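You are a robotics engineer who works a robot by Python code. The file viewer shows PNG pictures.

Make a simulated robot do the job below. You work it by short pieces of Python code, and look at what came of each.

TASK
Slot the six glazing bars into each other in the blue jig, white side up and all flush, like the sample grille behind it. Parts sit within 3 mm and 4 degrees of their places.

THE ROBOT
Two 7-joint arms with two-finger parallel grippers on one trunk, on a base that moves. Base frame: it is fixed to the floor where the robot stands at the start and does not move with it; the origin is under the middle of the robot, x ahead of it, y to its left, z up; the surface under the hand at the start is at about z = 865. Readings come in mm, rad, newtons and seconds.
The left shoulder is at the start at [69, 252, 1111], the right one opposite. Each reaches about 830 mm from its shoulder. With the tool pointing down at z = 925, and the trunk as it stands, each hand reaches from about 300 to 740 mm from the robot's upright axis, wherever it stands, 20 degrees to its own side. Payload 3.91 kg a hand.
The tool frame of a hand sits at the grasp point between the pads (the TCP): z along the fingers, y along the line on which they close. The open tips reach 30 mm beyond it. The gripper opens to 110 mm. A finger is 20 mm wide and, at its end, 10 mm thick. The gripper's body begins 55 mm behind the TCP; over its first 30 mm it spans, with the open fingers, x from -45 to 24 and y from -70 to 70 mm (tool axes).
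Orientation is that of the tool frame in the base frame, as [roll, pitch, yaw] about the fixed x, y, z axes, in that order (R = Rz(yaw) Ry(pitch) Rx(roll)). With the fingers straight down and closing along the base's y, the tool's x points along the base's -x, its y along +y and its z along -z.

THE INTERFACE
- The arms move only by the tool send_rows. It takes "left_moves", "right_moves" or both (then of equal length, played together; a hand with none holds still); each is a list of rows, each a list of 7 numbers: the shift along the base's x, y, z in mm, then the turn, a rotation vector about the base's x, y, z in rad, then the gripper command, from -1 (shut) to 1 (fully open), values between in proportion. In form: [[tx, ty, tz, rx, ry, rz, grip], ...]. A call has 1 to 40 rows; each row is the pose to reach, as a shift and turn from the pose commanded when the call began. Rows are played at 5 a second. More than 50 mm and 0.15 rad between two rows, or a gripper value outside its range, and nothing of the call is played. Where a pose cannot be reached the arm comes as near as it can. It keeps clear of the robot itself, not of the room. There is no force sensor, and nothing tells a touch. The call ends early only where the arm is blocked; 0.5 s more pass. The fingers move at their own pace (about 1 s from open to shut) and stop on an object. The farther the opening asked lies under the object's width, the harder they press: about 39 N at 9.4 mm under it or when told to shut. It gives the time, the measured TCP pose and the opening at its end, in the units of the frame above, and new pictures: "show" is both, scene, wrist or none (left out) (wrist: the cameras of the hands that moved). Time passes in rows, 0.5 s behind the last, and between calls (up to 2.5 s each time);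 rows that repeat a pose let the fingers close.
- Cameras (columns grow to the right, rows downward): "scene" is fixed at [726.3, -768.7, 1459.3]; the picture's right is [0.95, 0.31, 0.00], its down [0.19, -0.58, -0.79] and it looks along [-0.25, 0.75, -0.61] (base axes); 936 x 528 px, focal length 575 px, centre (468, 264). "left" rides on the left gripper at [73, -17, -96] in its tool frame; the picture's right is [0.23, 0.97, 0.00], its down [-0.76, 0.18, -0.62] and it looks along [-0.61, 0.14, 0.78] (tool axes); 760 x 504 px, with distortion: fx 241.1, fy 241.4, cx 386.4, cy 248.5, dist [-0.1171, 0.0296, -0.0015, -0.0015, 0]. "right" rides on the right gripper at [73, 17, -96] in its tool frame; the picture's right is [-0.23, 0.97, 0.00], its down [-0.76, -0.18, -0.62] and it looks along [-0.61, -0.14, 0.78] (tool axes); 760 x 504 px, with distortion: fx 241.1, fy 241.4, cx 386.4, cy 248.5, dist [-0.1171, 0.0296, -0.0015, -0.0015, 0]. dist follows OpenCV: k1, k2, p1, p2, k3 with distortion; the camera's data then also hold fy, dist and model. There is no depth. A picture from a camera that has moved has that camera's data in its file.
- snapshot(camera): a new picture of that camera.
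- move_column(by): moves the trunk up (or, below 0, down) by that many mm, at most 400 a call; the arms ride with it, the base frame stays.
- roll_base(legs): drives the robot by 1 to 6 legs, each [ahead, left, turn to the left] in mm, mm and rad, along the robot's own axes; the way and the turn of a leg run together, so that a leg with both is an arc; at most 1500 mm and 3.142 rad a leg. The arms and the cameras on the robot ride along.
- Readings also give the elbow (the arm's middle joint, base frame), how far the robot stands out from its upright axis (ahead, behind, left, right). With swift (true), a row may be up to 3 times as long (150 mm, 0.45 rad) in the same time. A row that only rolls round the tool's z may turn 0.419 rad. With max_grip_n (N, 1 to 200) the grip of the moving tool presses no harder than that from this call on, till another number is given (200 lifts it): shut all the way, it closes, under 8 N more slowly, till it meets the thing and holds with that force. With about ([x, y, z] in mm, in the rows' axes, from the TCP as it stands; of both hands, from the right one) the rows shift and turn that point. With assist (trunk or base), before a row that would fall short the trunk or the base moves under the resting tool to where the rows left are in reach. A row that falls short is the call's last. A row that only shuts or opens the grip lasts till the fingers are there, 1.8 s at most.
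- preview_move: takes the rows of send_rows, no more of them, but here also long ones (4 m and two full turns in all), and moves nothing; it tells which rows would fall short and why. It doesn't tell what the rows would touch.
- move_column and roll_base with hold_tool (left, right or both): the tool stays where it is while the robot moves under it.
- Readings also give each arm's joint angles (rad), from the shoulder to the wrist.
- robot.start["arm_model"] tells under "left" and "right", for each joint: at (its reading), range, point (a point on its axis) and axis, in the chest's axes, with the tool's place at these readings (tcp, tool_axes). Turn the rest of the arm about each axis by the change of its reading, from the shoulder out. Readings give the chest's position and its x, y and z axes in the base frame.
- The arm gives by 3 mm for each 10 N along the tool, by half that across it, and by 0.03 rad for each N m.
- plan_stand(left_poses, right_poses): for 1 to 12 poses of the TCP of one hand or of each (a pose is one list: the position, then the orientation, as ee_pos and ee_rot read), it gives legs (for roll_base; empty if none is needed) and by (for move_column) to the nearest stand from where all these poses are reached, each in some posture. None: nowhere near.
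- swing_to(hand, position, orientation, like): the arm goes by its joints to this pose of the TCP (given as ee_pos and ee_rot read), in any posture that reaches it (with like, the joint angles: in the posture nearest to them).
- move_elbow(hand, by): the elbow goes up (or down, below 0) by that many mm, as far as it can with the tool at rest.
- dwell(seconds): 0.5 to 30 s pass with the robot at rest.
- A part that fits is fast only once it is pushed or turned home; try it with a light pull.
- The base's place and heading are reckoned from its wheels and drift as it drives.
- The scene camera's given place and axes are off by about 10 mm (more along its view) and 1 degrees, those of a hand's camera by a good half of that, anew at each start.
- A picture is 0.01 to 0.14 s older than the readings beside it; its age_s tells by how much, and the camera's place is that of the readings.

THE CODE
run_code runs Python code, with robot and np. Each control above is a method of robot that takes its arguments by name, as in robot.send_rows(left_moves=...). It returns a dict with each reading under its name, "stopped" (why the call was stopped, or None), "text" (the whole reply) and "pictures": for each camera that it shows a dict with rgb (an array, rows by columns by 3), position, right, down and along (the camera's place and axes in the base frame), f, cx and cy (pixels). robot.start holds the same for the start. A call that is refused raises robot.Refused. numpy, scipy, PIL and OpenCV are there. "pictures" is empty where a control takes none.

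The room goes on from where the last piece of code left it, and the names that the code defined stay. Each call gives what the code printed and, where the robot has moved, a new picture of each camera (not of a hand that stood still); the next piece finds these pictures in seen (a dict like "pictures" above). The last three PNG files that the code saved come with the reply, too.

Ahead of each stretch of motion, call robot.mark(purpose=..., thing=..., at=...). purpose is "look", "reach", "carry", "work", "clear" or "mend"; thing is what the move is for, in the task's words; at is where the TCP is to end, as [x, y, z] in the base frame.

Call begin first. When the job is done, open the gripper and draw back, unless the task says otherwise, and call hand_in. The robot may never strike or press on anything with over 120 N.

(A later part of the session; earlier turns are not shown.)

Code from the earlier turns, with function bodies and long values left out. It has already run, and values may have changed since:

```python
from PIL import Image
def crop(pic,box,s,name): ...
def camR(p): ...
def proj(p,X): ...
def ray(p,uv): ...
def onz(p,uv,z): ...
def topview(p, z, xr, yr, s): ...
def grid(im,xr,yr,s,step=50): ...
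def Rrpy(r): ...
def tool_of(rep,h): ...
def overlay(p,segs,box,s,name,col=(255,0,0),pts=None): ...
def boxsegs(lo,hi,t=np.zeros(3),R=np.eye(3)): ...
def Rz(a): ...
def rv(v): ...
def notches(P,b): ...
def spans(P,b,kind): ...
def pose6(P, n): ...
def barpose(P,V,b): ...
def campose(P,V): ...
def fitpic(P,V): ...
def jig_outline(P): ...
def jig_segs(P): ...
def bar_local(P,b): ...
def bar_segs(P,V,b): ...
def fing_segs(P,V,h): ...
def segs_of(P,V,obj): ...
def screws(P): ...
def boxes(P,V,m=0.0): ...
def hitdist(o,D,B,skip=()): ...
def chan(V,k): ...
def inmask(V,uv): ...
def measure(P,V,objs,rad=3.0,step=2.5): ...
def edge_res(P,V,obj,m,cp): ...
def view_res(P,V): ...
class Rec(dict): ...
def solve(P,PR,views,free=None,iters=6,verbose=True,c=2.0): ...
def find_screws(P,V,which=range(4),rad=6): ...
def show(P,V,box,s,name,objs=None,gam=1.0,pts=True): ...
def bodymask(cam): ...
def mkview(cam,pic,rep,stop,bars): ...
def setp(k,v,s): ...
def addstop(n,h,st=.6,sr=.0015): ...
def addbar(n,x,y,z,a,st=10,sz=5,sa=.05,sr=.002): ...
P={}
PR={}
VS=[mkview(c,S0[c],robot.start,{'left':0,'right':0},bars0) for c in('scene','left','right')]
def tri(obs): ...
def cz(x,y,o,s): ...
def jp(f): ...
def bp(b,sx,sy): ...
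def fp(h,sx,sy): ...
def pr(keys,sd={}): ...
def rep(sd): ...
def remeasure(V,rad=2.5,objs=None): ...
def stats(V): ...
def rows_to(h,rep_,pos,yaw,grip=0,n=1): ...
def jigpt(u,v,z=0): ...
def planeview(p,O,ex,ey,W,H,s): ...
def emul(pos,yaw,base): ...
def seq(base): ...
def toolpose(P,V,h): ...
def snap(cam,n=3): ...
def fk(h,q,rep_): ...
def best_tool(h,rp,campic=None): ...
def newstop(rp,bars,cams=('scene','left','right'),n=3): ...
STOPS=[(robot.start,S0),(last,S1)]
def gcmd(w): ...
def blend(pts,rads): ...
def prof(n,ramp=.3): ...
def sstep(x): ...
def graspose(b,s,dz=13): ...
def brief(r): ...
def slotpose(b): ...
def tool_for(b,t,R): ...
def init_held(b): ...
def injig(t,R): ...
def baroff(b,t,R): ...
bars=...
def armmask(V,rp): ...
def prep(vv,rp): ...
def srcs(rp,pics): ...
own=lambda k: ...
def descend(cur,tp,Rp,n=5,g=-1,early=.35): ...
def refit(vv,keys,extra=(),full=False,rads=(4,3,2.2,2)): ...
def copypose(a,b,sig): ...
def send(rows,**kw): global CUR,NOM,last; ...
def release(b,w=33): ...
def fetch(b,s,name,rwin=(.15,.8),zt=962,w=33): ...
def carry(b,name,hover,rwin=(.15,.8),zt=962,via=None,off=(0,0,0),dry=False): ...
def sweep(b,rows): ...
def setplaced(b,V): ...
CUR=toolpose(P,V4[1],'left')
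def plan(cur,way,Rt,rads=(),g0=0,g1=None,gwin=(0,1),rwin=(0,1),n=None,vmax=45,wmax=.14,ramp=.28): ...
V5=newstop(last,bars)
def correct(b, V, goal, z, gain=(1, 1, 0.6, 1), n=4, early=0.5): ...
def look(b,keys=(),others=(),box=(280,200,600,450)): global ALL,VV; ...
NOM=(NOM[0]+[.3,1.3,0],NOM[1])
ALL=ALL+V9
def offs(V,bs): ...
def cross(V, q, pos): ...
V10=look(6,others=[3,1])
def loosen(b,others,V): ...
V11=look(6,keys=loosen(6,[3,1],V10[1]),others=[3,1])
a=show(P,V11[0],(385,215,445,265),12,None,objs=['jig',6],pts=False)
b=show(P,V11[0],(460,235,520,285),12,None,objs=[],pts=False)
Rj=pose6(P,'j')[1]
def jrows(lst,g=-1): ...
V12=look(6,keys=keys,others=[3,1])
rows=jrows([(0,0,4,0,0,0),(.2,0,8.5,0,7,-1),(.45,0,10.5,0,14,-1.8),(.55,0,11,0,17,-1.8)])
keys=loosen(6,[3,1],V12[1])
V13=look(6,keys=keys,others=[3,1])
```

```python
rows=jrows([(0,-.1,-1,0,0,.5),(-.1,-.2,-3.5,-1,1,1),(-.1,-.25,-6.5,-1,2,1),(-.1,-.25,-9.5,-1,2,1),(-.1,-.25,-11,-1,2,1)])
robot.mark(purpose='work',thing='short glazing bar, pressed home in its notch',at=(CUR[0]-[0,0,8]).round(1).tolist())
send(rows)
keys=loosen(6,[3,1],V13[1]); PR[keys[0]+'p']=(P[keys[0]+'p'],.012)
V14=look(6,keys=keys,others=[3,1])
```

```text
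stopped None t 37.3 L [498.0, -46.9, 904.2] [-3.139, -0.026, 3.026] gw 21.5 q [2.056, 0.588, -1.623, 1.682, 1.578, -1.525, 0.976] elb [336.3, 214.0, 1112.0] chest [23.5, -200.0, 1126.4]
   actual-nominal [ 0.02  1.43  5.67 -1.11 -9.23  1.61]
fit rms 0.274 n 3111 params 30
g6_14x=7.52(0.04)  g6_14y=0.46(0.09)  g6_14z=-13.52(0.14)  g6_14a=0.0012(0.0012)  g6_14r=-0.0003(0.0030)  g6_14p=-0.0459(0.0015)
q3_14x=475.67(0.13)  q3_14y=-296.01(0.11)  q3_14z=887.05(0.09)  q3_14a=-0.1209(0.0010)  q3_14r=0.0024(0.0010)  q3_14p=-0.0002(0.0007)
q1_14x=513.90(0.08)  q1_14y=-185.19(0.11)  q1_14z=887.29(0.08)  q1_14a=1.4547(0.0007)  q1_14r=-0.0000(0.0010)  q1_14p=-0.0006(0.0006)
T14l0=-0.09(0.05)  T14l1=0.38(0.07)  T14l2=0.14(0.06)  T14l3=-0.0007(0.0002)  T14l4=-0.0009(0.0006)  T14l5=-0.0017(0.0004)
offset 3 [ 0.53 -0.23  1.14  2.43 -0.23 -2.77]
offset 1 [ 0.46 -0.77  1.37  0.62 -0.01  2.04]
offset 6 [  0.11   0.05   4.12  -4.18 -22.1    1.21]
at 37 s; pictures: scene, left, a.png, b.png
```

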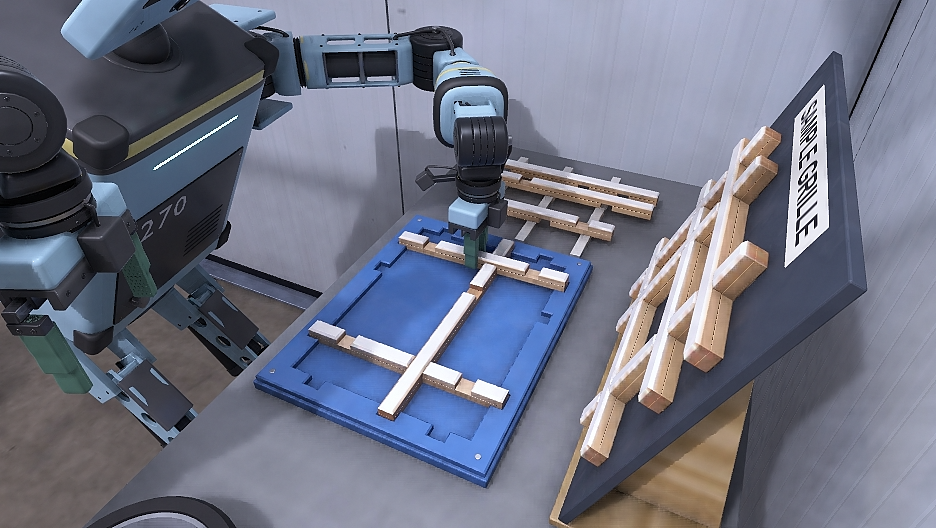

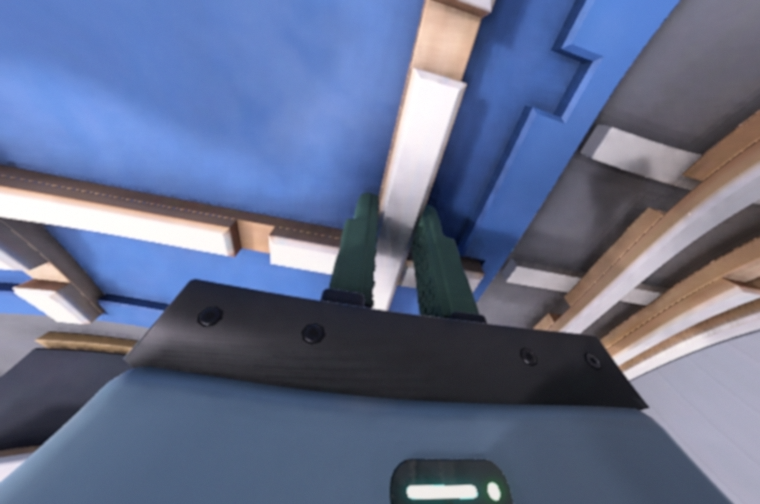

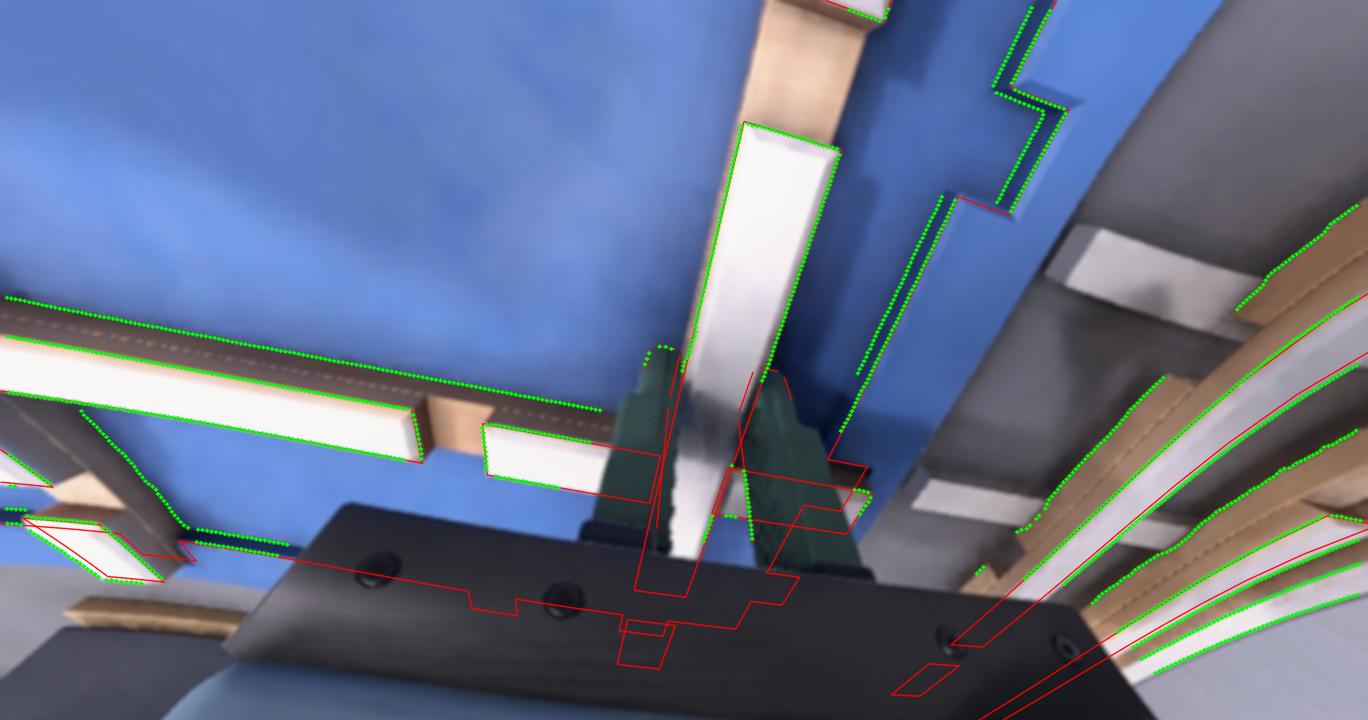

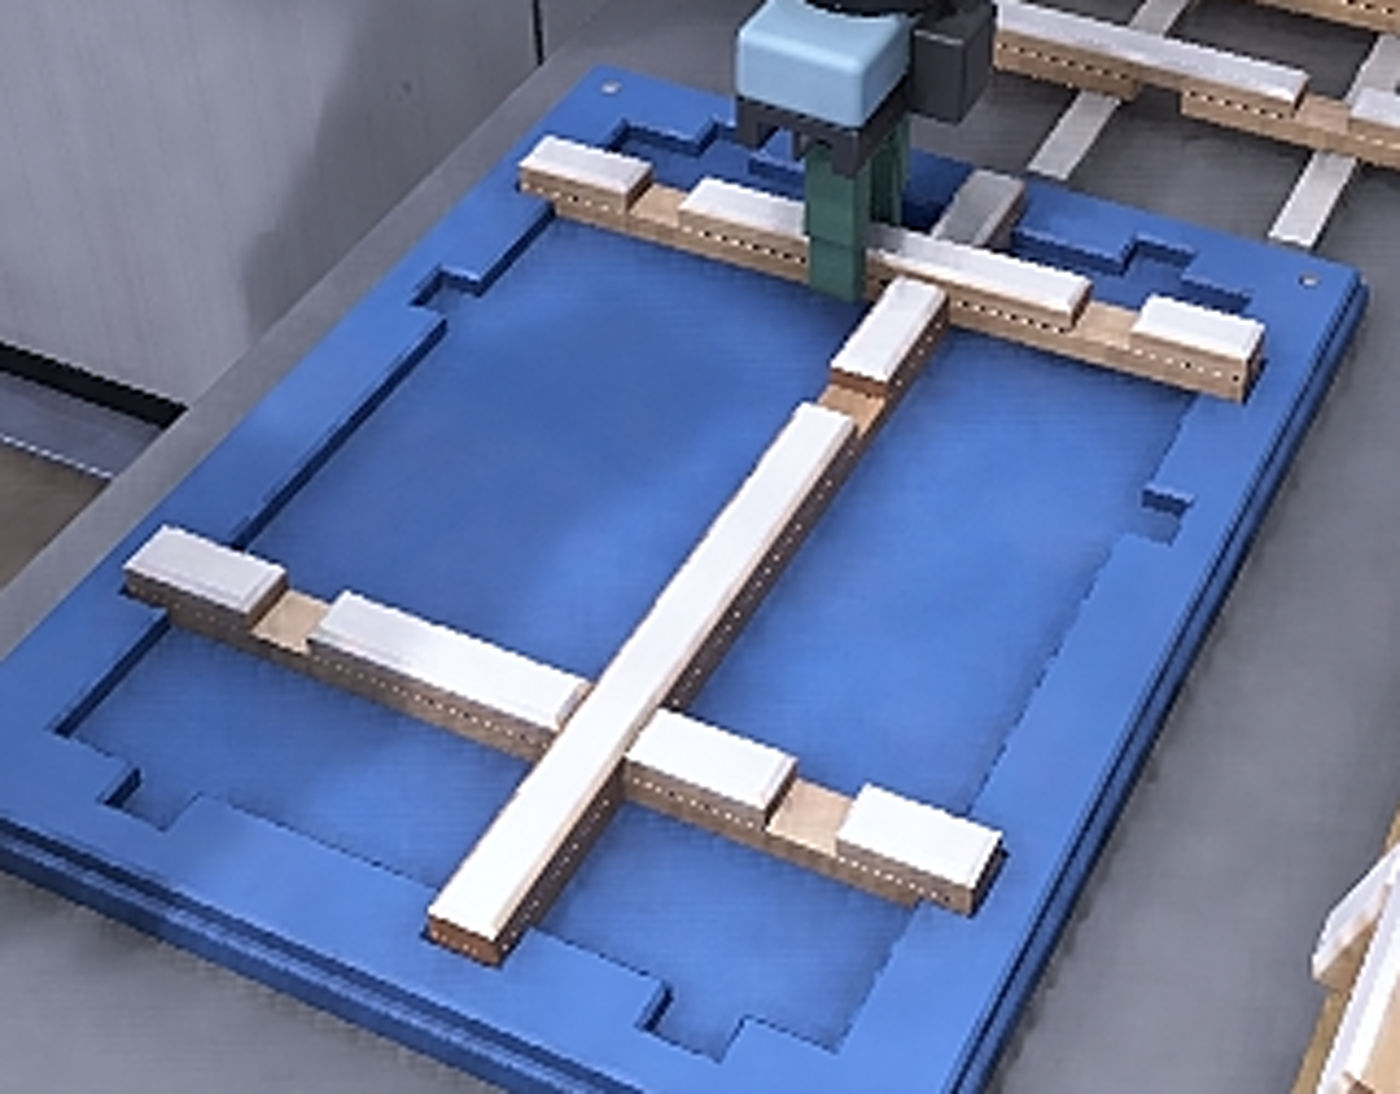

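```python
o=jig_outline(P); n=len(o)
def mmres(V,obj,i):
    m=V['m'].get(obj)
    if m is None or not (m['i']==i).any(): return None
    cp=campose(P,V); r=edge_res(P,V,obj,m,cp); k=m['i']==i
    S=segs_of(P,V,obj)[i]; e=S[1]-S[0]; e/=np.linalg.norm(e); nn=np.cross([0,0,1],e); p=fitpic(P,V); mid=S.mean(0)
    tg=proj(p,mid+e)-proj(p,mid); tg/=np.linalg.norm(tg); d=proj(p,mid+nn)-proj(p,mid); sc=abs(d[0]*tg[1]-d[1]*tg[0])
    return '%s%d:%s%+.2f'%(V['cam'][0],V['stop']['left'],m['kind'][np.where(k)[0][0]],np.median(r[k])/sc)
AV=ALL+V10+V11+V12+V13+V14
for i in range(n):
    a,b=o[i],o[(i+1)%n]; mid=(a+b)/2
    if abs(mid[0])>140: print(mid.round(0),'|'.join(x for x in (mmres(V,'jig',i) for V in AV if V['stop']['left'] in(0,1,2,5,6,9)) if x))
for b in(3,6):
    ns=len(spans(P,b,'T'))
    for i,nm in((3,'near'),(4*ns-3,'far')): print(b,nm,'|'.join(x for x in (mmres(V,b,i) for V in AV if b in V['bars']) if x))
ims=[]
for V,box in((VS[0],(540,265,585,305)),(V5[0],(540,265,585,305)),(V13[0],(540,265,585,305)),(V14[0],(540,265,585,305)),(V14[0],(475,375,520,415)),(VS[0],(475,375,520,415))):
    ims.append(show(P,V,box,10,None,objs=[],pts=False,gam=.7))
Image.fromarray(np.vstack([np.hstack(ims[:3]),np.hstack(ims[3:])])).save('a.png')
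show(P,V5[1],(40,245,200,310),8,'b.png',objs=[],pts=False,gam=.7);
```

```text
[ 143. -127.] s0:jh-0.08|s1:jh-0.08|l1:jt+0.17|s2:jh-0.08
[ 151. -115.] s0:jh-0.07|s1:jh-0.05|l1:jt+0.30|r1:jt-0.10|s2:jh-0.09
[ 143. -103.] s0:jt-0.00|s1:jt-0.02|l1:jh-0.94|s2:jt-0.02
[143.  43.] s0:jh-0.82|l0:jt+2.39|s1:jh-0.82|r1:jh-0.67|s2:jh-0.78|l2:jt-0.54|s5:jh-0.82|l5:jt-0.19|s6:jh-0.81|l6:jh-0.41|s9:jh-0.85
[151.  55.] s0:jh+0.18|l0:jt+0.06|r0:jt+0.04|s1:jh+0.34|r1:jt+0.12|s2:jh+0.20|l2:jt-0.40|s5:jh+0.26|l5:jt-0.20|s6:jh+0.14|l6:jt-0.02|s9:jh+0.43
[143.  67.] s0:jt+0.22|l0:jh-0.56|r0:jh+0.54|s1:jt+0.20|s2:jt+0.18|l2:jh-1.39|s5:jt+0.18|l5:jh-1.83|s6:jt+0.20|l6:jt+0.09|s9:jt+0.17
[143. 123.] s0:jh-1.20|l0:jt+0.59|s1:jh-1.22|s2:jh-1.22|s5:jh-1.20|s6:jh-1.22|s9:jh-1.19
[151. 135.] s0:jh-1.06|l0:jt+0.03|r0:jt-0.32|s1:jh-1.14|l1:jt+0.35|s2:jh-1.15|s5:jh-1.17|s6:jh-1.16|s9:jh-0.72
[143. 147.] s0:jt+0.07|l0:jh-0.07|s1:jt-0.08|l1:jh+0.60|s2:jt-0.09|s5:jt-0.10|s6:jt-0.10
[-143.  147.] s0:jt+0.20|s1:jt-0.02|r1:jt-0.20|s2:jt+0.18|r2:jt-0.82|s5:jt+0.19|r5:jt-0.66|r6:jt-0.56|r9:jt+0.44
[-151.  135.] s0:jt+2.86|s2:jt-0.00|r2:jh+0.20|s5:jt-0.01|r5:jh-0.56|r6:jh-0.55|s9:jt+2.46|r9:jh-0.46
[-143.  123.] s0:jh-1.09|r1:jh-0.44|s2:jh-1.26|r2:jh-2.03|s5:jh-1.26|r5:jh-2.46|r6:jh-2.60|s9:jh-1.28|r9:jh-2.75
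[-143.   67.] s0:jt+0.41|r0:jh+0.51|s1:jt-0.21|r1:jt+0.06|s2:jt-0.22|r2:jt-0.72|s5:jt-0.22|r5:jt-0.22|s6:jt-0.41|l6:jt-0.12|r6:jt-0.21|s9:jt-0.22|r9:jt-0.30
[-151.   55.] s0:jt-0.16|s1:jt-0.18|s2:jt-0.21|r2:jh-0.53|s5:jt-0.21|r5:jh-0.24|s6:jt-0.22|l6:jt-0.01|r6:jh-0.30|s9:jt-0.19|r9:jh-0.27
[-143.   43.] s0:jh-1.03|s1:jh-1.07|r1:jh-0.08|s2:jh-1.06|r2:jh-1.37|s5:jh-1.08|r5:jh-1.89|s6:jh-1.09|l6:jh-0.67|r6:jh-1.82|s9:jh-1.08|r9:jh-1.67
[-143. -103.] s0:jt-0.11|r0:jh+0.31|s1:jt-0.14|s2:jt-0.23|r2:jt+0.58
[-151. -115.] s0:jt-0.10|s1:jt-0.10|s2:jt-0.10|r2:jh-0.64
[-143. -127.] s0:jh-0.50|r0:jt+1.41|s1:jh-0.55|s2:jh-0.69|r2:jh-0.40
3 near s1:wh-0.12|l1:wh+0.03|s3:wh-0.31|r3:wf+0.04|s4:wh-0.16|r4:wf-0.31|s5:wh-0.04|r5:wf-0.16|s6:wh-0.06|r6:wf+0.00|s7:wh+0.01|r7:wf-0.06|s8:wh+0.05|r8:wf-0.05|s9:wh+0.01|r9:wf-0.07|s10:wh-0.01|r10:wf-0.18|s11:wh-0.16|r11:wf+0.02|s12:wh-0.11|r12:wf-0.03|s13:wh-0.26|r13:wf-0.13|s14:wh-0.24|r14:wf-0.08
3 far s0:wf-0.58|l0:wh+1.70|r0:wh+0.90|s1:wf-0.56|l1:wh+1.37|r1:wh+0.19|s2:wf-0.55|s3:wf+0.11|s4:wf+0.06|s5:wf+0.08|s6:wf+0.08|s7:wf+0.12|s8:wf+0.07|s9:wf+0.12|s10:wf+0.12|s11:wf+0.14|s12:wf+0.07|s13:wf+0.14|s14:wf+0.15
6 near s0:wh-0.60|l0:wh-0.15|s1:wh-0.72|l1:wh+0.18|s3:wh-0.60|s4:wh-0.59|s9:wh-0.53|r9:wf+0.51|s10:wh-0.19|r10:wf+0.46|s11:wh-0.19|r11:wf+0.41|s12:wh-0.27|r12:wf+0.56|s13:wh-0.11|r13:wf+0.35|s14:wh-0.26|r14:wf+0.75
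6 far s0:wf+0.11|l0:wh-1.36|r0:wh-0.08|s1:wf+0.13|s2:wf+0.14|s3:wf+0.14|s4:wf+0.15|s5:wf+0.05|s6:wf+0.14|s7:wf+0.14|s8:wf+0.13|s9:wf+0.06|s10:wf-0.12|s11:wf+0.15|s12:wf+0.09|s13:wf+0.06|s14:wf+0.06
at 37 s; pictures: a.png, b.png
```

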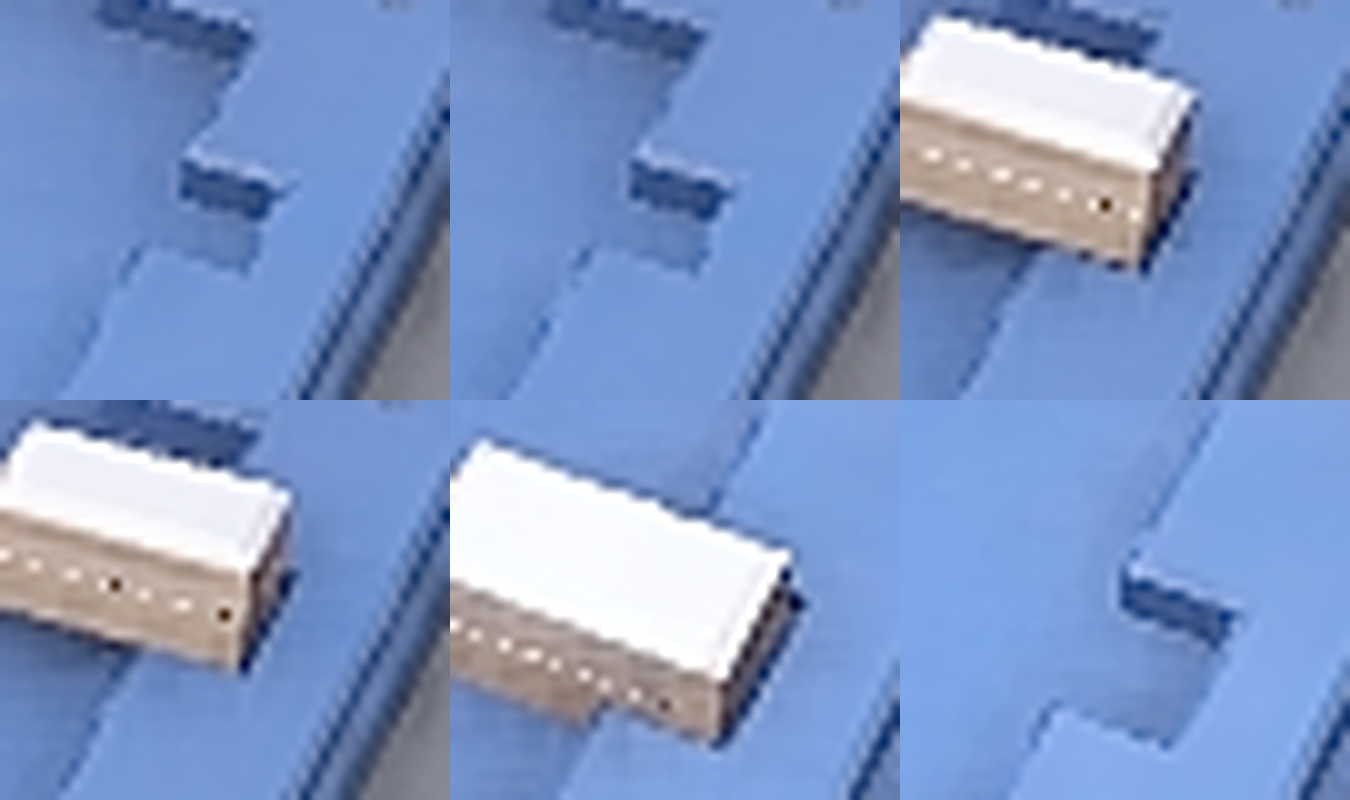

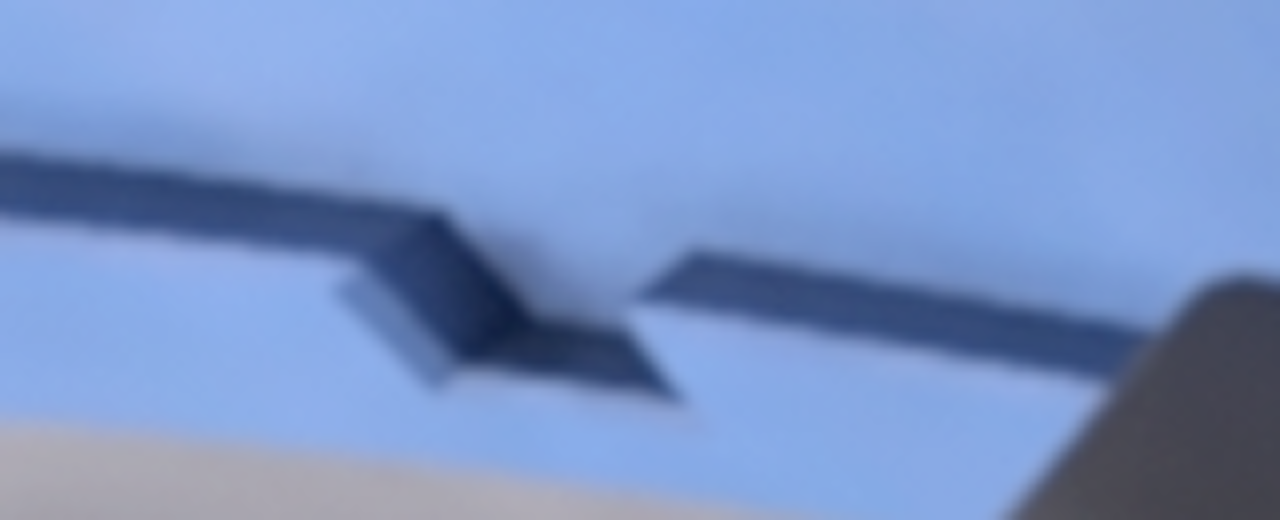

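```python
rows=jrows([(-.2,0,3,0,0,0),(-1,0,3.5,0,0,0),(-1.3,0,2.5,0,0,0),(-1.2,0,.5,0,0,0),(-1.1,0,-.5,0,0,0)])
robot.mark(purpose='mend',thing='short glazing bar whose far end stands high',at=(CUR[0]-[1,0,2.7]).round(1).tolist())
send(rows)
keys=loosen(6,[3,1],V14[1]); PR[keys[0]+'p']=(P[keys[0]+'p'],.015)
V15=look(6,keys=keys,others=[3,1])
```

```text
stopped None t 38.5 L [496.8, -45.0, 900.6] [-3.14, -0.04, 3.024] gw 21.5 q [2.051, 0.583, -1.623, 1.672, 1.585, -1.531, 0.97] elb [338.3, 210.6, 1112.3] chest [24.0, -199.7, 1126.3]
   actual-nominal [ 0.36  2.38  2.99  1.32  4.66 -0.01]
fit rms 0.284 n 3069 params 30
g6_15x=7.61(0.04)  g6_15y=0.43(0.09)  g6_15z=-13.51(0.14)  g6_15a=0.0014(0.0012)  g6_15r=0.0001(0.0030)  g6_15p=-0.0371(0.0016)
q3_15x=475.59(0.14)  q3_15y=-295.98(0.11)  q3_15z=887.04(0.09)  q3_15a=-0.1211(0.0010)  q3_15r=0.0025(0.0010)  q3_15p=-0.0005(0.0007)
q1_15x=513.50(0.09)  q1_15y=-185.09(0.11)  q1_15z=887.28(0.08)  q1_15a=1.4565(0.0007)  q1_15r=0.0001(0.0010)  q1_15p=-0.0008(0.0006)
T15l0=0.08(0.05)  T15l1=-0.50(0.08)  T15l2=-0.39(0.07)  T15l3=-0.0012(0.0002)  T15l4=-0.0011(0.0006)  T15l5=-0.0005(0.0004)
offset 3 [ 0.46 -0.21  1.12  2.52 -0.47 -2.99]
offset 1 [ 0.05 -0.71  1.37  0.75  0.08  3.81]
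offset 6 [-0.63 -0.04  0.68 -2.95  1.85  1.23]
at 39 s; pictures: scene, left, a.png, b.png
```

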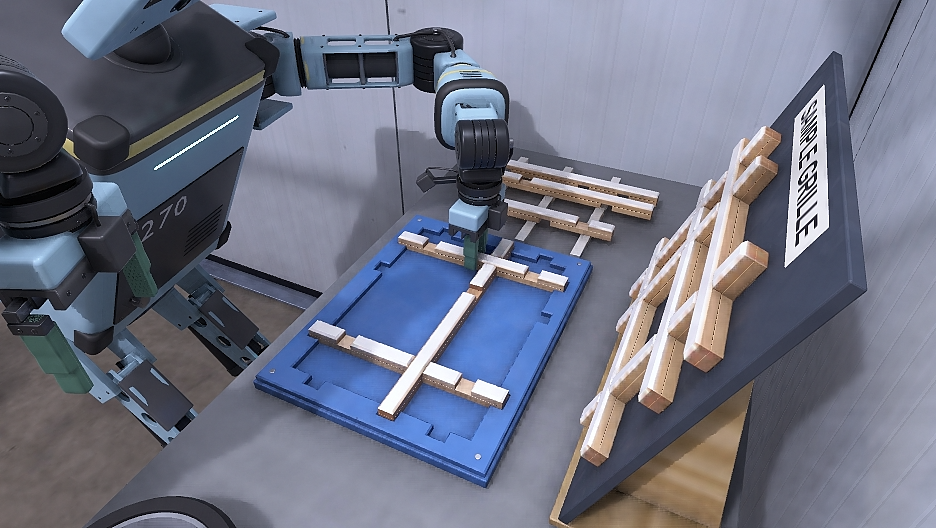

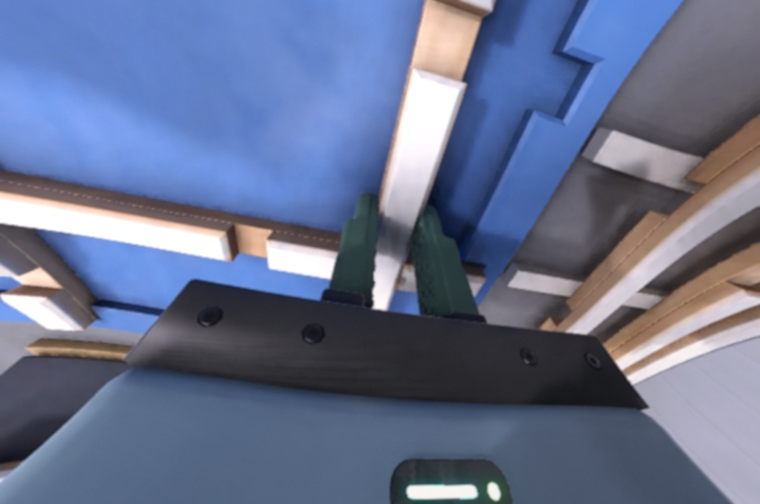

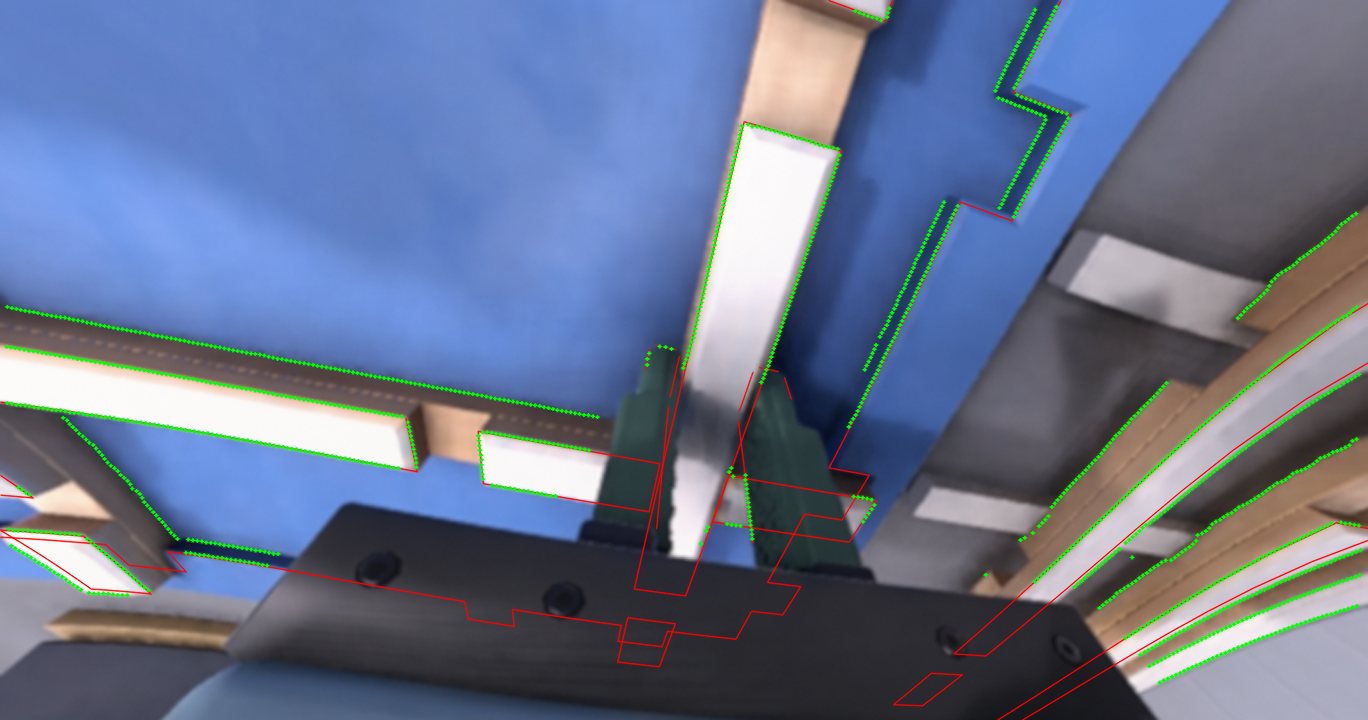

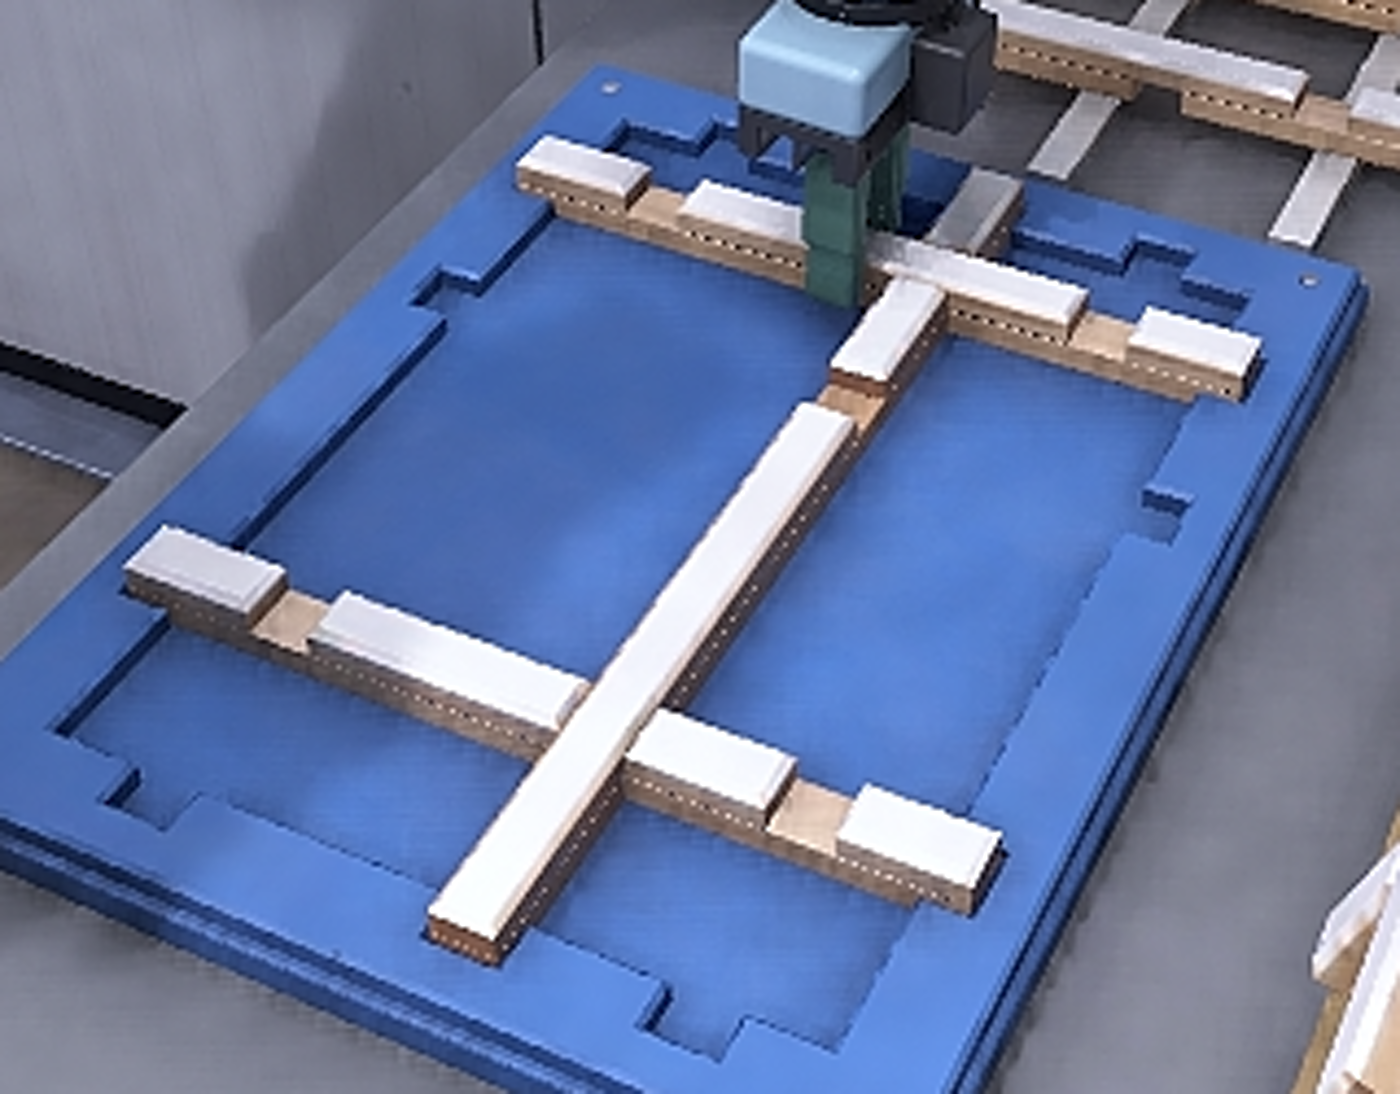

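```python
robot.mark(purpose='clear',thing='short glazing bar',at=(CUR[0]+[0,0,45]).round(1).tolist())
rows=jrows([(.3,0,1.8,0,-2,0),(.7,0,2.2,0,-4,0)]); rows.append(rows[-1][:6]+[gcmd(33)])
send(rows)
ALL=ALL+V10+V15
def replace(bs,V,sig=(.7,.7,.15,.004,.0015,.001)):
    keys=[]
    for b in bs:
        t,R=barpose(P,V,b); n='p%d_%d'%(b,len(STOPS)); zs=slotpose(b)[0][2]+1.25
        for k,v,s in zip('xyzarp',(t[0],t[1],zs,np.arctan2(R[1,0],R[0,0]),0,0),sig): setp(n+k,v,s)
        bars[b]=(n,); keys.append(n)
    return keys
keys=replace([3,1,6],V15[1])
NOM=(NOM[0]+[.1,1.2,.3],NOM[1])
fetch(4,0,'long glazing bar with its middle notch on top',rwin=(.12,.8),zt=958)
bars[4]=('h4','left')
rows,pv=carry(4,'',28,rwin=(.15,.85),zt=955,off=(.1,-.2,.001),dry=True); print(pv); sweep(4,rows)
V16=look(4,keys=keys+['h4'],others=[3,1,6])
```

```text
stopped None t 39.4 L [497.6, -46.7, 901.5] [3.141, -0.033, 3.025] gw 33.5 q [2.051, 0.583, -1.623, 1.676, 1.576, -1.529, 0.974] elb [338.3, 210.6, 1112.3] chest [25.0, -199.1, 1125.8]
   actual-nominal [0.77 1.68 0.94 3.51 1.11 0.43]
stopped None t 42.5 L [566.4, 226.4, 898.9] [3.142, -0.002, 3.021] gw 21.7 q [2.042, 0.923, -1.607, 1.257, 1.573, -1.511, 0.215] elb [267.4, 300.4, 1108.8] chest [25.7, -198.4, 1124.7]
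   actual-nominal [-1.   -0.02  1.95 -0.04  1.71 -2.12]
   bar in hand before closing [  1.02   0.15 -14.95] [ 0.    -0.002  0.002]
every row is in reach
[768. 204. 864.] [370. 251. 864.]
[768. 204. 878.] [370. 251. 878.]
[765. 199. 903.] [368. 246. 903.]
[752. 163. 917.] [355. 218. 917.]
[732. 105. 919.] [345. 208. 919.]
[711.  49. 919.] [341. 204. 919.]
[686.  -4. 919.] [343. 203. 919.]
[659. -52. 919.] [349. 202. 919.]
[629. -97. 919.] [359. 199. 919.]
[ 596. -139.  919.] [372. 194. 919.]
[ 560. -177.  919.] [387. 184. 919.]
[ 523. -212.  919.] [404. 170. 919.]
[ 483. -245.  919.] [420. 150. 919.]
[ 442. -278.  919.] [435. 122. 919.]
[ 404. -311.  919.] [445.  87. 919.]
[ 386. -345.  916.] [433.  52. 917.]
[ 377. -368.  909.] [423.  30. 910.]
[ 376. -370.  897.] [423.  28. 897.]
[ 376. -370.  894.] [423.  28. 895.]
fit rms 0.279 n 3092 params 36
p3_16x=475.53(0.15)  p3_16y=-296.04(0.15)  p3_16z=887.13(0.14)  p3_16a=-0.1213(0.0012)  p3_16r=0.0003(0.0015)  p3_16p=-0.0001(0.0009)
p1_16x=513.62(0.12)  p1_16y=-185.09(0.31)  p1_16z=887.14(0.13)  p1_16a=1.4549(0.0008)  p1_16r=0.0001(0.0015)  p1_16p=0.0004(0.0008)
p6_16x=504.34(0.24)  p6_16y=-47.19(0.18)  p6_16z=886.79(0.11)  p6_16a=-0.1140(0.0015)  p6_16r=-0.0000(0.0015)  p6_16p=0.0023(0.0008)
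h4x=0.42(0.05)  h4y=0.17(0.09)  h4z=-14.92(0.17)  h4a=0.0012(0.0012)  h4r=0.0016(0.0056)  h4p=0.0001(0.0016)
T16l0=0.73(0.20)  T16l1=-0.27(0.08)  T16l2=0.06(0.07)  T16l3=0.0013(0.0006)  T16l4=-0.0000(0.0007)  T16l5=0.0019(0.0006)
offset 3 [ 0.4  -0.27  1.22  0.25 -0.14 -3.2 ]
offset 1 [ 0.17 -0.7   1.23 -0.35  0.09  2.23]
offset 6 [-0.32 -0.13  0.88 -0.02  2.34  4.08]
offset 4 [ 120.56  415.14   -1.98    2.89   -0.76 1572.27]
at 43 s; pictures: scene, left, a.png, b.png
```

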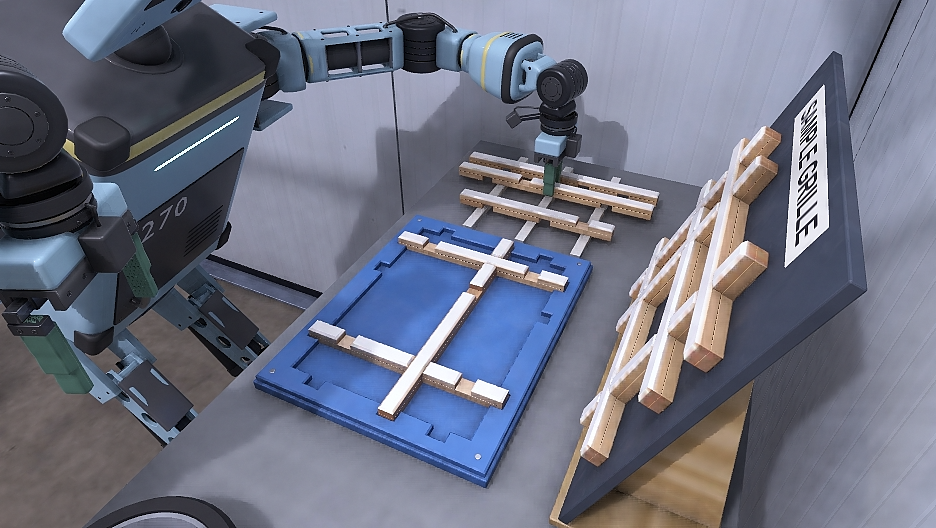

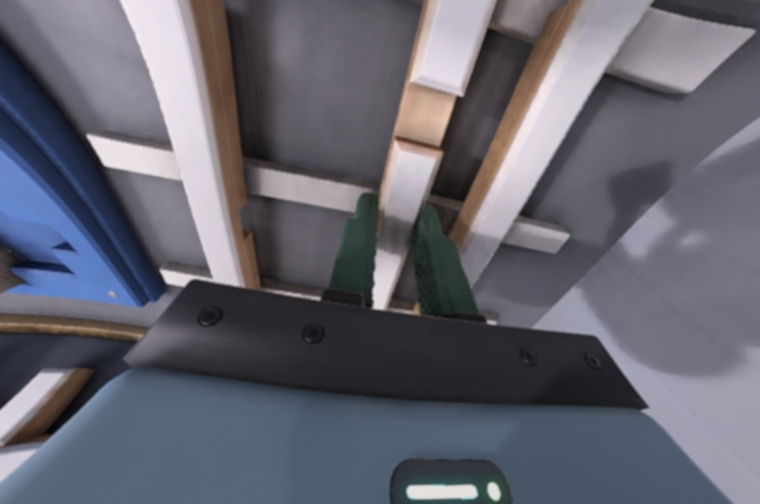

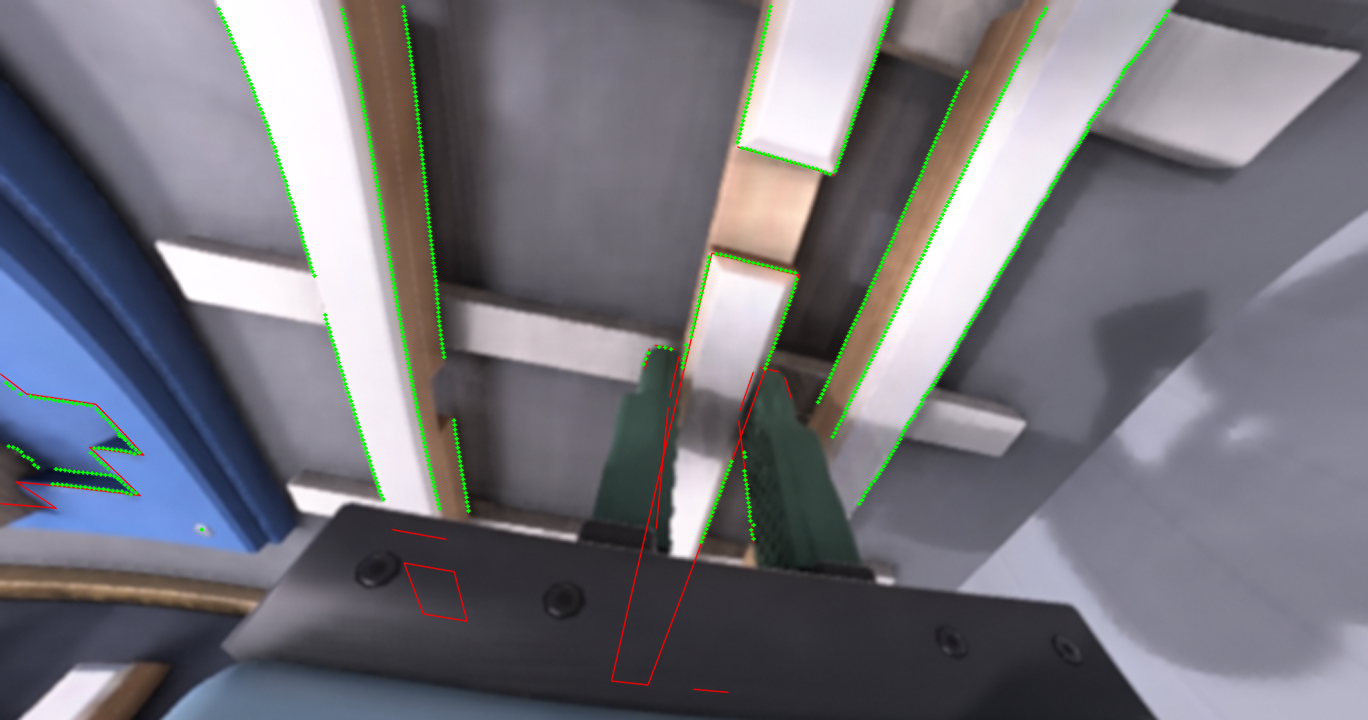

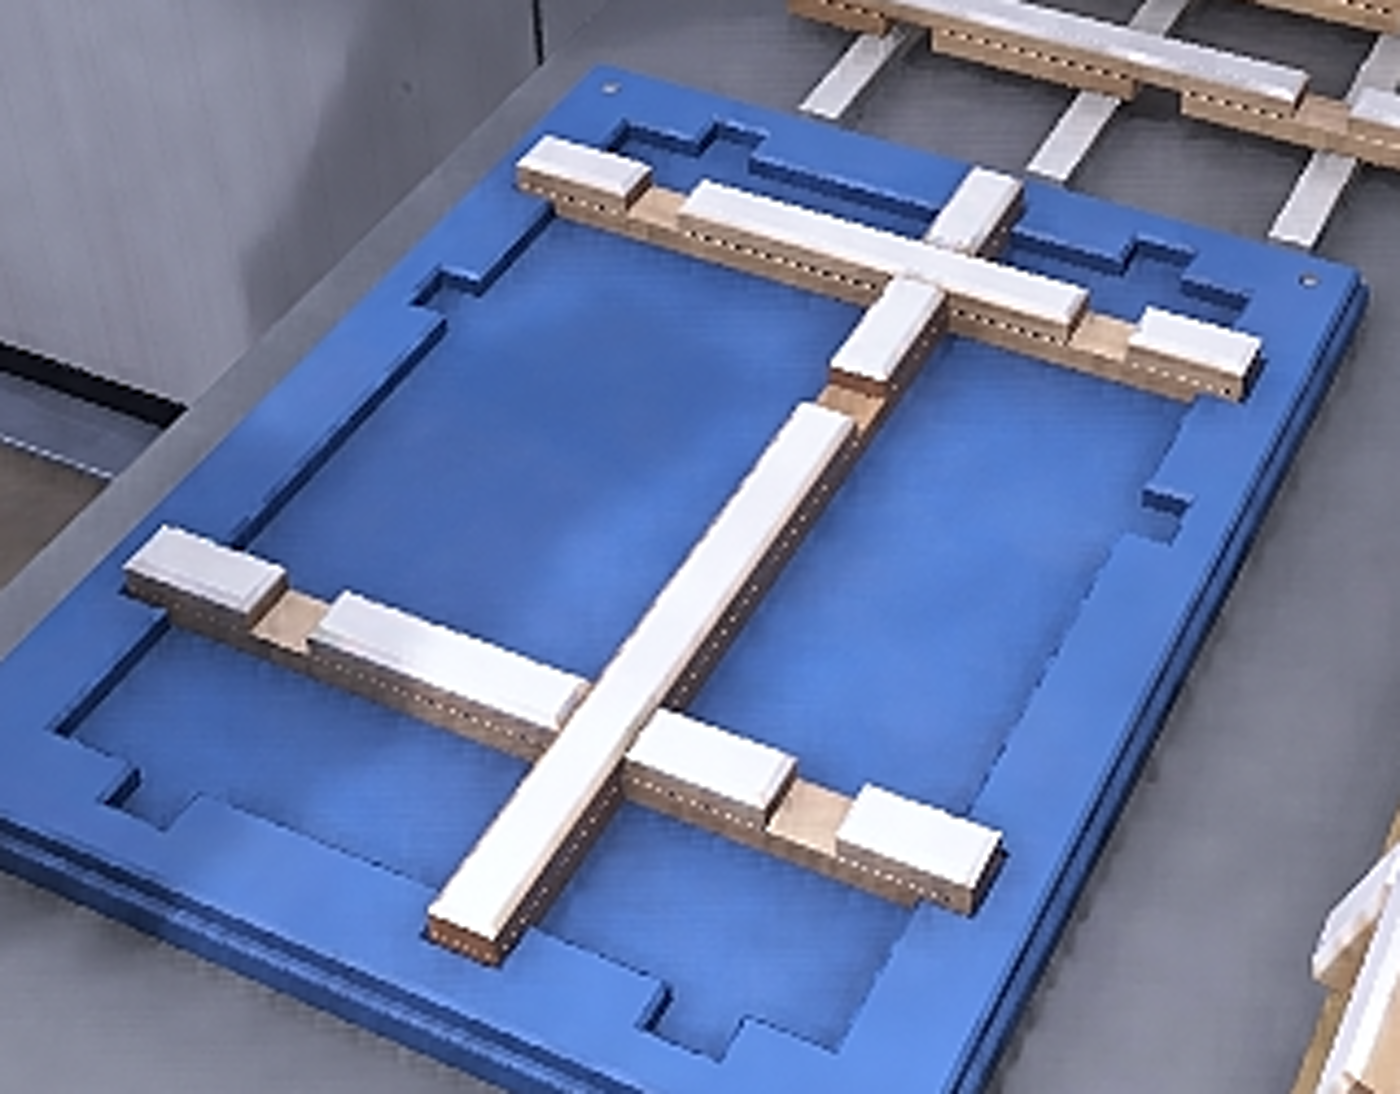

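```python
carry(4,'long glazing bar into the near long slot',28,rwin=(.15,.85),zt=955,off=(.1,-.2,.002))
V17=look(4,keys=keys+['h4'],others=[3,1,6])
ALL=ALL+V16+V17
sd=solve(P,PR,ALL); rep(sd); offs(V17[1],(3,1,6,4)); pr(['h4'+k for k in 'xyzarp'],sd)
print(cross(V17[1],3,-90),cross(V17[1],6,-90))
for V in V17: stats(V)
```

```text
stopped None t 46.8 L [401.4, -170.4, 930.5] [-3.136, 0.001, 1.455] gw 21.7 q [2.098, 0.34, -1.578, 1.897, 1.597, -1.564, -0.129] elb [367.4, 133.7, 1123.7] chest [25.5, -199.7, 1123.7]
   actual-nominal [ 1.66 -0.38  0.51 -0.39  3.17  1.84]
fit rms 0.299 n 2591 params 36
p3_16x=475.45(0.16)  p3_16y=-295.90(0.13)  p3_16z=886.96(0.12)  p3_16a=-0.1202(0.0011)  p3_16r=0.0002(0.0015)  p3_16p=0.0005(0.0009)
p1_16x=513.87(0.09)  p1_16y=-183.39(0.13)  p1_16z=887.06(0.09)  p1_16a=1.4543(0.0007)  p1_16r=0.0000(0.0015)  p1_16p=-0.0000(0.0007)
p6_16x=504.20(0.34)  p6_16y=-47.83(0.27)  p6_16z=887.11(0.14)  p6_16a=-0.1172(0.0022)  p6_16r=-0.0000(0.0015)  p6_16p=0.0000(0.0010)
h4x=0.51(0.05)  h4y=0.30(0.07)  h4z=-15.34(0.18)  h4a=0.0008(0.0008)  h4r=-0.0010(0.0056)  h4p=-0.0012(0.0016)
T17l0=-0.52(0.08)  T17l1=0.84(0.09)  T17l2=-0.41(0.14)  T17l3=-0.0007(0.0007)  T17l4=0.0000(0.0007)  T17l5=-0.0001(0.0006)
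offset 3 [ 0.31 -0.15  1.04  0.19  0.52 -2.07]
offset 1 [0.21 1.02 1.14 0.03 0.01 1.67]
offset 6 [-0.38 -0.78  1.2  -0.    0.02  0.9 ]
offset 4 [ 0.61  0.01 29.01 -3.34  4.91  3.18]
fit rms 0.293 n 43910 params 365
jx=488.76(0.10)  jy=-181.47(0.09)  jz=873.85(0.10)  ja=-0.1178(0.0003)  dj=7.47(0.08)  a=134.80(0.05)  b=184.82(0.06)  slS=302.77(0.13)  slL=402.77(0.12)  ws=24.32(0.08)  L1=-90.05(0.04)  L2=24.97(0.05)  L3=95.14(0.05)  S1=135.27(0.07)  S2=55.17(0.05)  S3=-115.07(0.08)  sa=152.00(0.06)  sb=201.97(0.06)  w=21.96(0.05)  h=19.89(0.08)  wn=22.77(0.04)  lenS=300.33(0.13)  lenL=400.77(0.16)  fg=1.20(0.09)  fx=9.67(0.08)  fz=29.70(0.18)  ft=9.36(0.18)  cw=2.89(0.08)  ch=3.20(0.07)
cscene0=2.91(0.30)  cscene1=-4.08(0.19)  cscene2=7.55(0.29)  cscene3=-0.0040(0.0003)  cscene4=-0.0031(0.0002)  cscene5=0.0073(0.0004)
cleft0=-3.73(0.09)  cleft1=-3.62(0.06)  cleft2=3.17(0.12)  cleft3=0.0043(0.0003)  cleft4=-0.0051(0.0004)  cleft5=0.0032(0.0004)
cright0=6.36(0.09)  cright1=2.79(0.07)  cright2=-1.01(0.17)  cright3=0.0077(0.0003)  cright4=0.0010(0.0004)  cright5=-0.0022(0.0004)
bsjt=-0.13(0.06)  bsjb=0.25(0.07)  bsjh=-0.04(0.07)  bsf=0.00(0.00)  bswf=-0.00(0.07)  bswh=0.05(0.06)  bswb=0.14(0.07)
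bljt=-0.56(0.08)  bljb=0.63(0.09)  bljh=-0.41(0.09)  blf=-0.02(0.20)  blwf=-0.36(0.06)  blwh=0.21(0.04)  blwb=-0.29(0.08)
brjt=-0.32(0.06)  brjb=0.62(0.07)  brjh=0.17(0.06)  brf=0.06(0.20)  brwf=-0.13(0.06)  brwh=-0.21(0.05)  brwb=0.04(0.06)
offset 3 [ 0.25 -0.02  0.77  0.44  0.24 -2.54]
offset 1 [ 0.17  0.85  0.85 -0.06  0.02  1.77]
offset 6 [-0.42 -0.08  0.61  0.01  1.92  3.18]
offset 4 [ 0.46 -0.04 28.85 -2.54  2.02  3.18]
h4x=0.36(0.10)  h4y=0.22(0.07)  h4z=-15.02(0.16)  h4a=0.0014(0.0007)  h4r=0.0009(0.0053)  h4p=-0.0003(0.0011)
[0.252 0.21 ] [-0.415 -0.362]
scene jig:jb n45 0.05±0.52,jh n118 0.13±0.31,jt n45 0.04±0.45 | 1:wb n54 0.29±0.23,wf n75 0.15±0.32,wh n70 0.06±0.18 | 2:wb n48 -0.11±0.59,wf n56 -0.00±0.08,wh n54 0.04±0.11 | 3:wb n51 -0.01±0.07,wf n59 -0.15±0.08,wh n62 0.02±0.12 | 4:wb n41 -0.13±0.04,wf n58 -0.09±0.22,wh n43 -0.08±0.19 | 5:wb n57 -0.11±0.38,wf n77 -0.22±0.13,wh n75 -0.03±0.15 | 6:wb n40 -0.13±0.08,wf n44 0.01±0.15,wh n39 0.04±0.08
left jig:jb n196 0.13±0.33,jt n200 0.00±0.87 | 1:wb n134 0.40±0.15,wf n135 -0.03±0.15,wh n143 -0.00±0.10 | 3:wb n29 -0.43±0.35 | 4:wf n44 0.09±0.37,wh n106 -0.03±0.13 | left:f n28 -0.07±0.27
right jig:jb n13 0.20±0.31,jh n70 0.05±0.38,jt n13 0.00±0.14 | 1:wb n11 0.31±0.58,wf n16 0.31±0.36,wh n13 0.12±0.12 | 2:wf n2 -0.16±0.20 | 3:wb n23 0.12±0.42,wf n25 -0.21±0.18,wh n21 -0.02±0.07 | 4:wb n18 -0.37±0.08,wf n27 0.74±0.29,wh n20 0.03±0.29 | 6:wb n1 0.40±0.00,wf n6 -0.26±0.19,wh n2 0.13±0.07 | right:f n76 0.04±0.39
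at 47 s; pictures: scene, left, a.png, b.png
```

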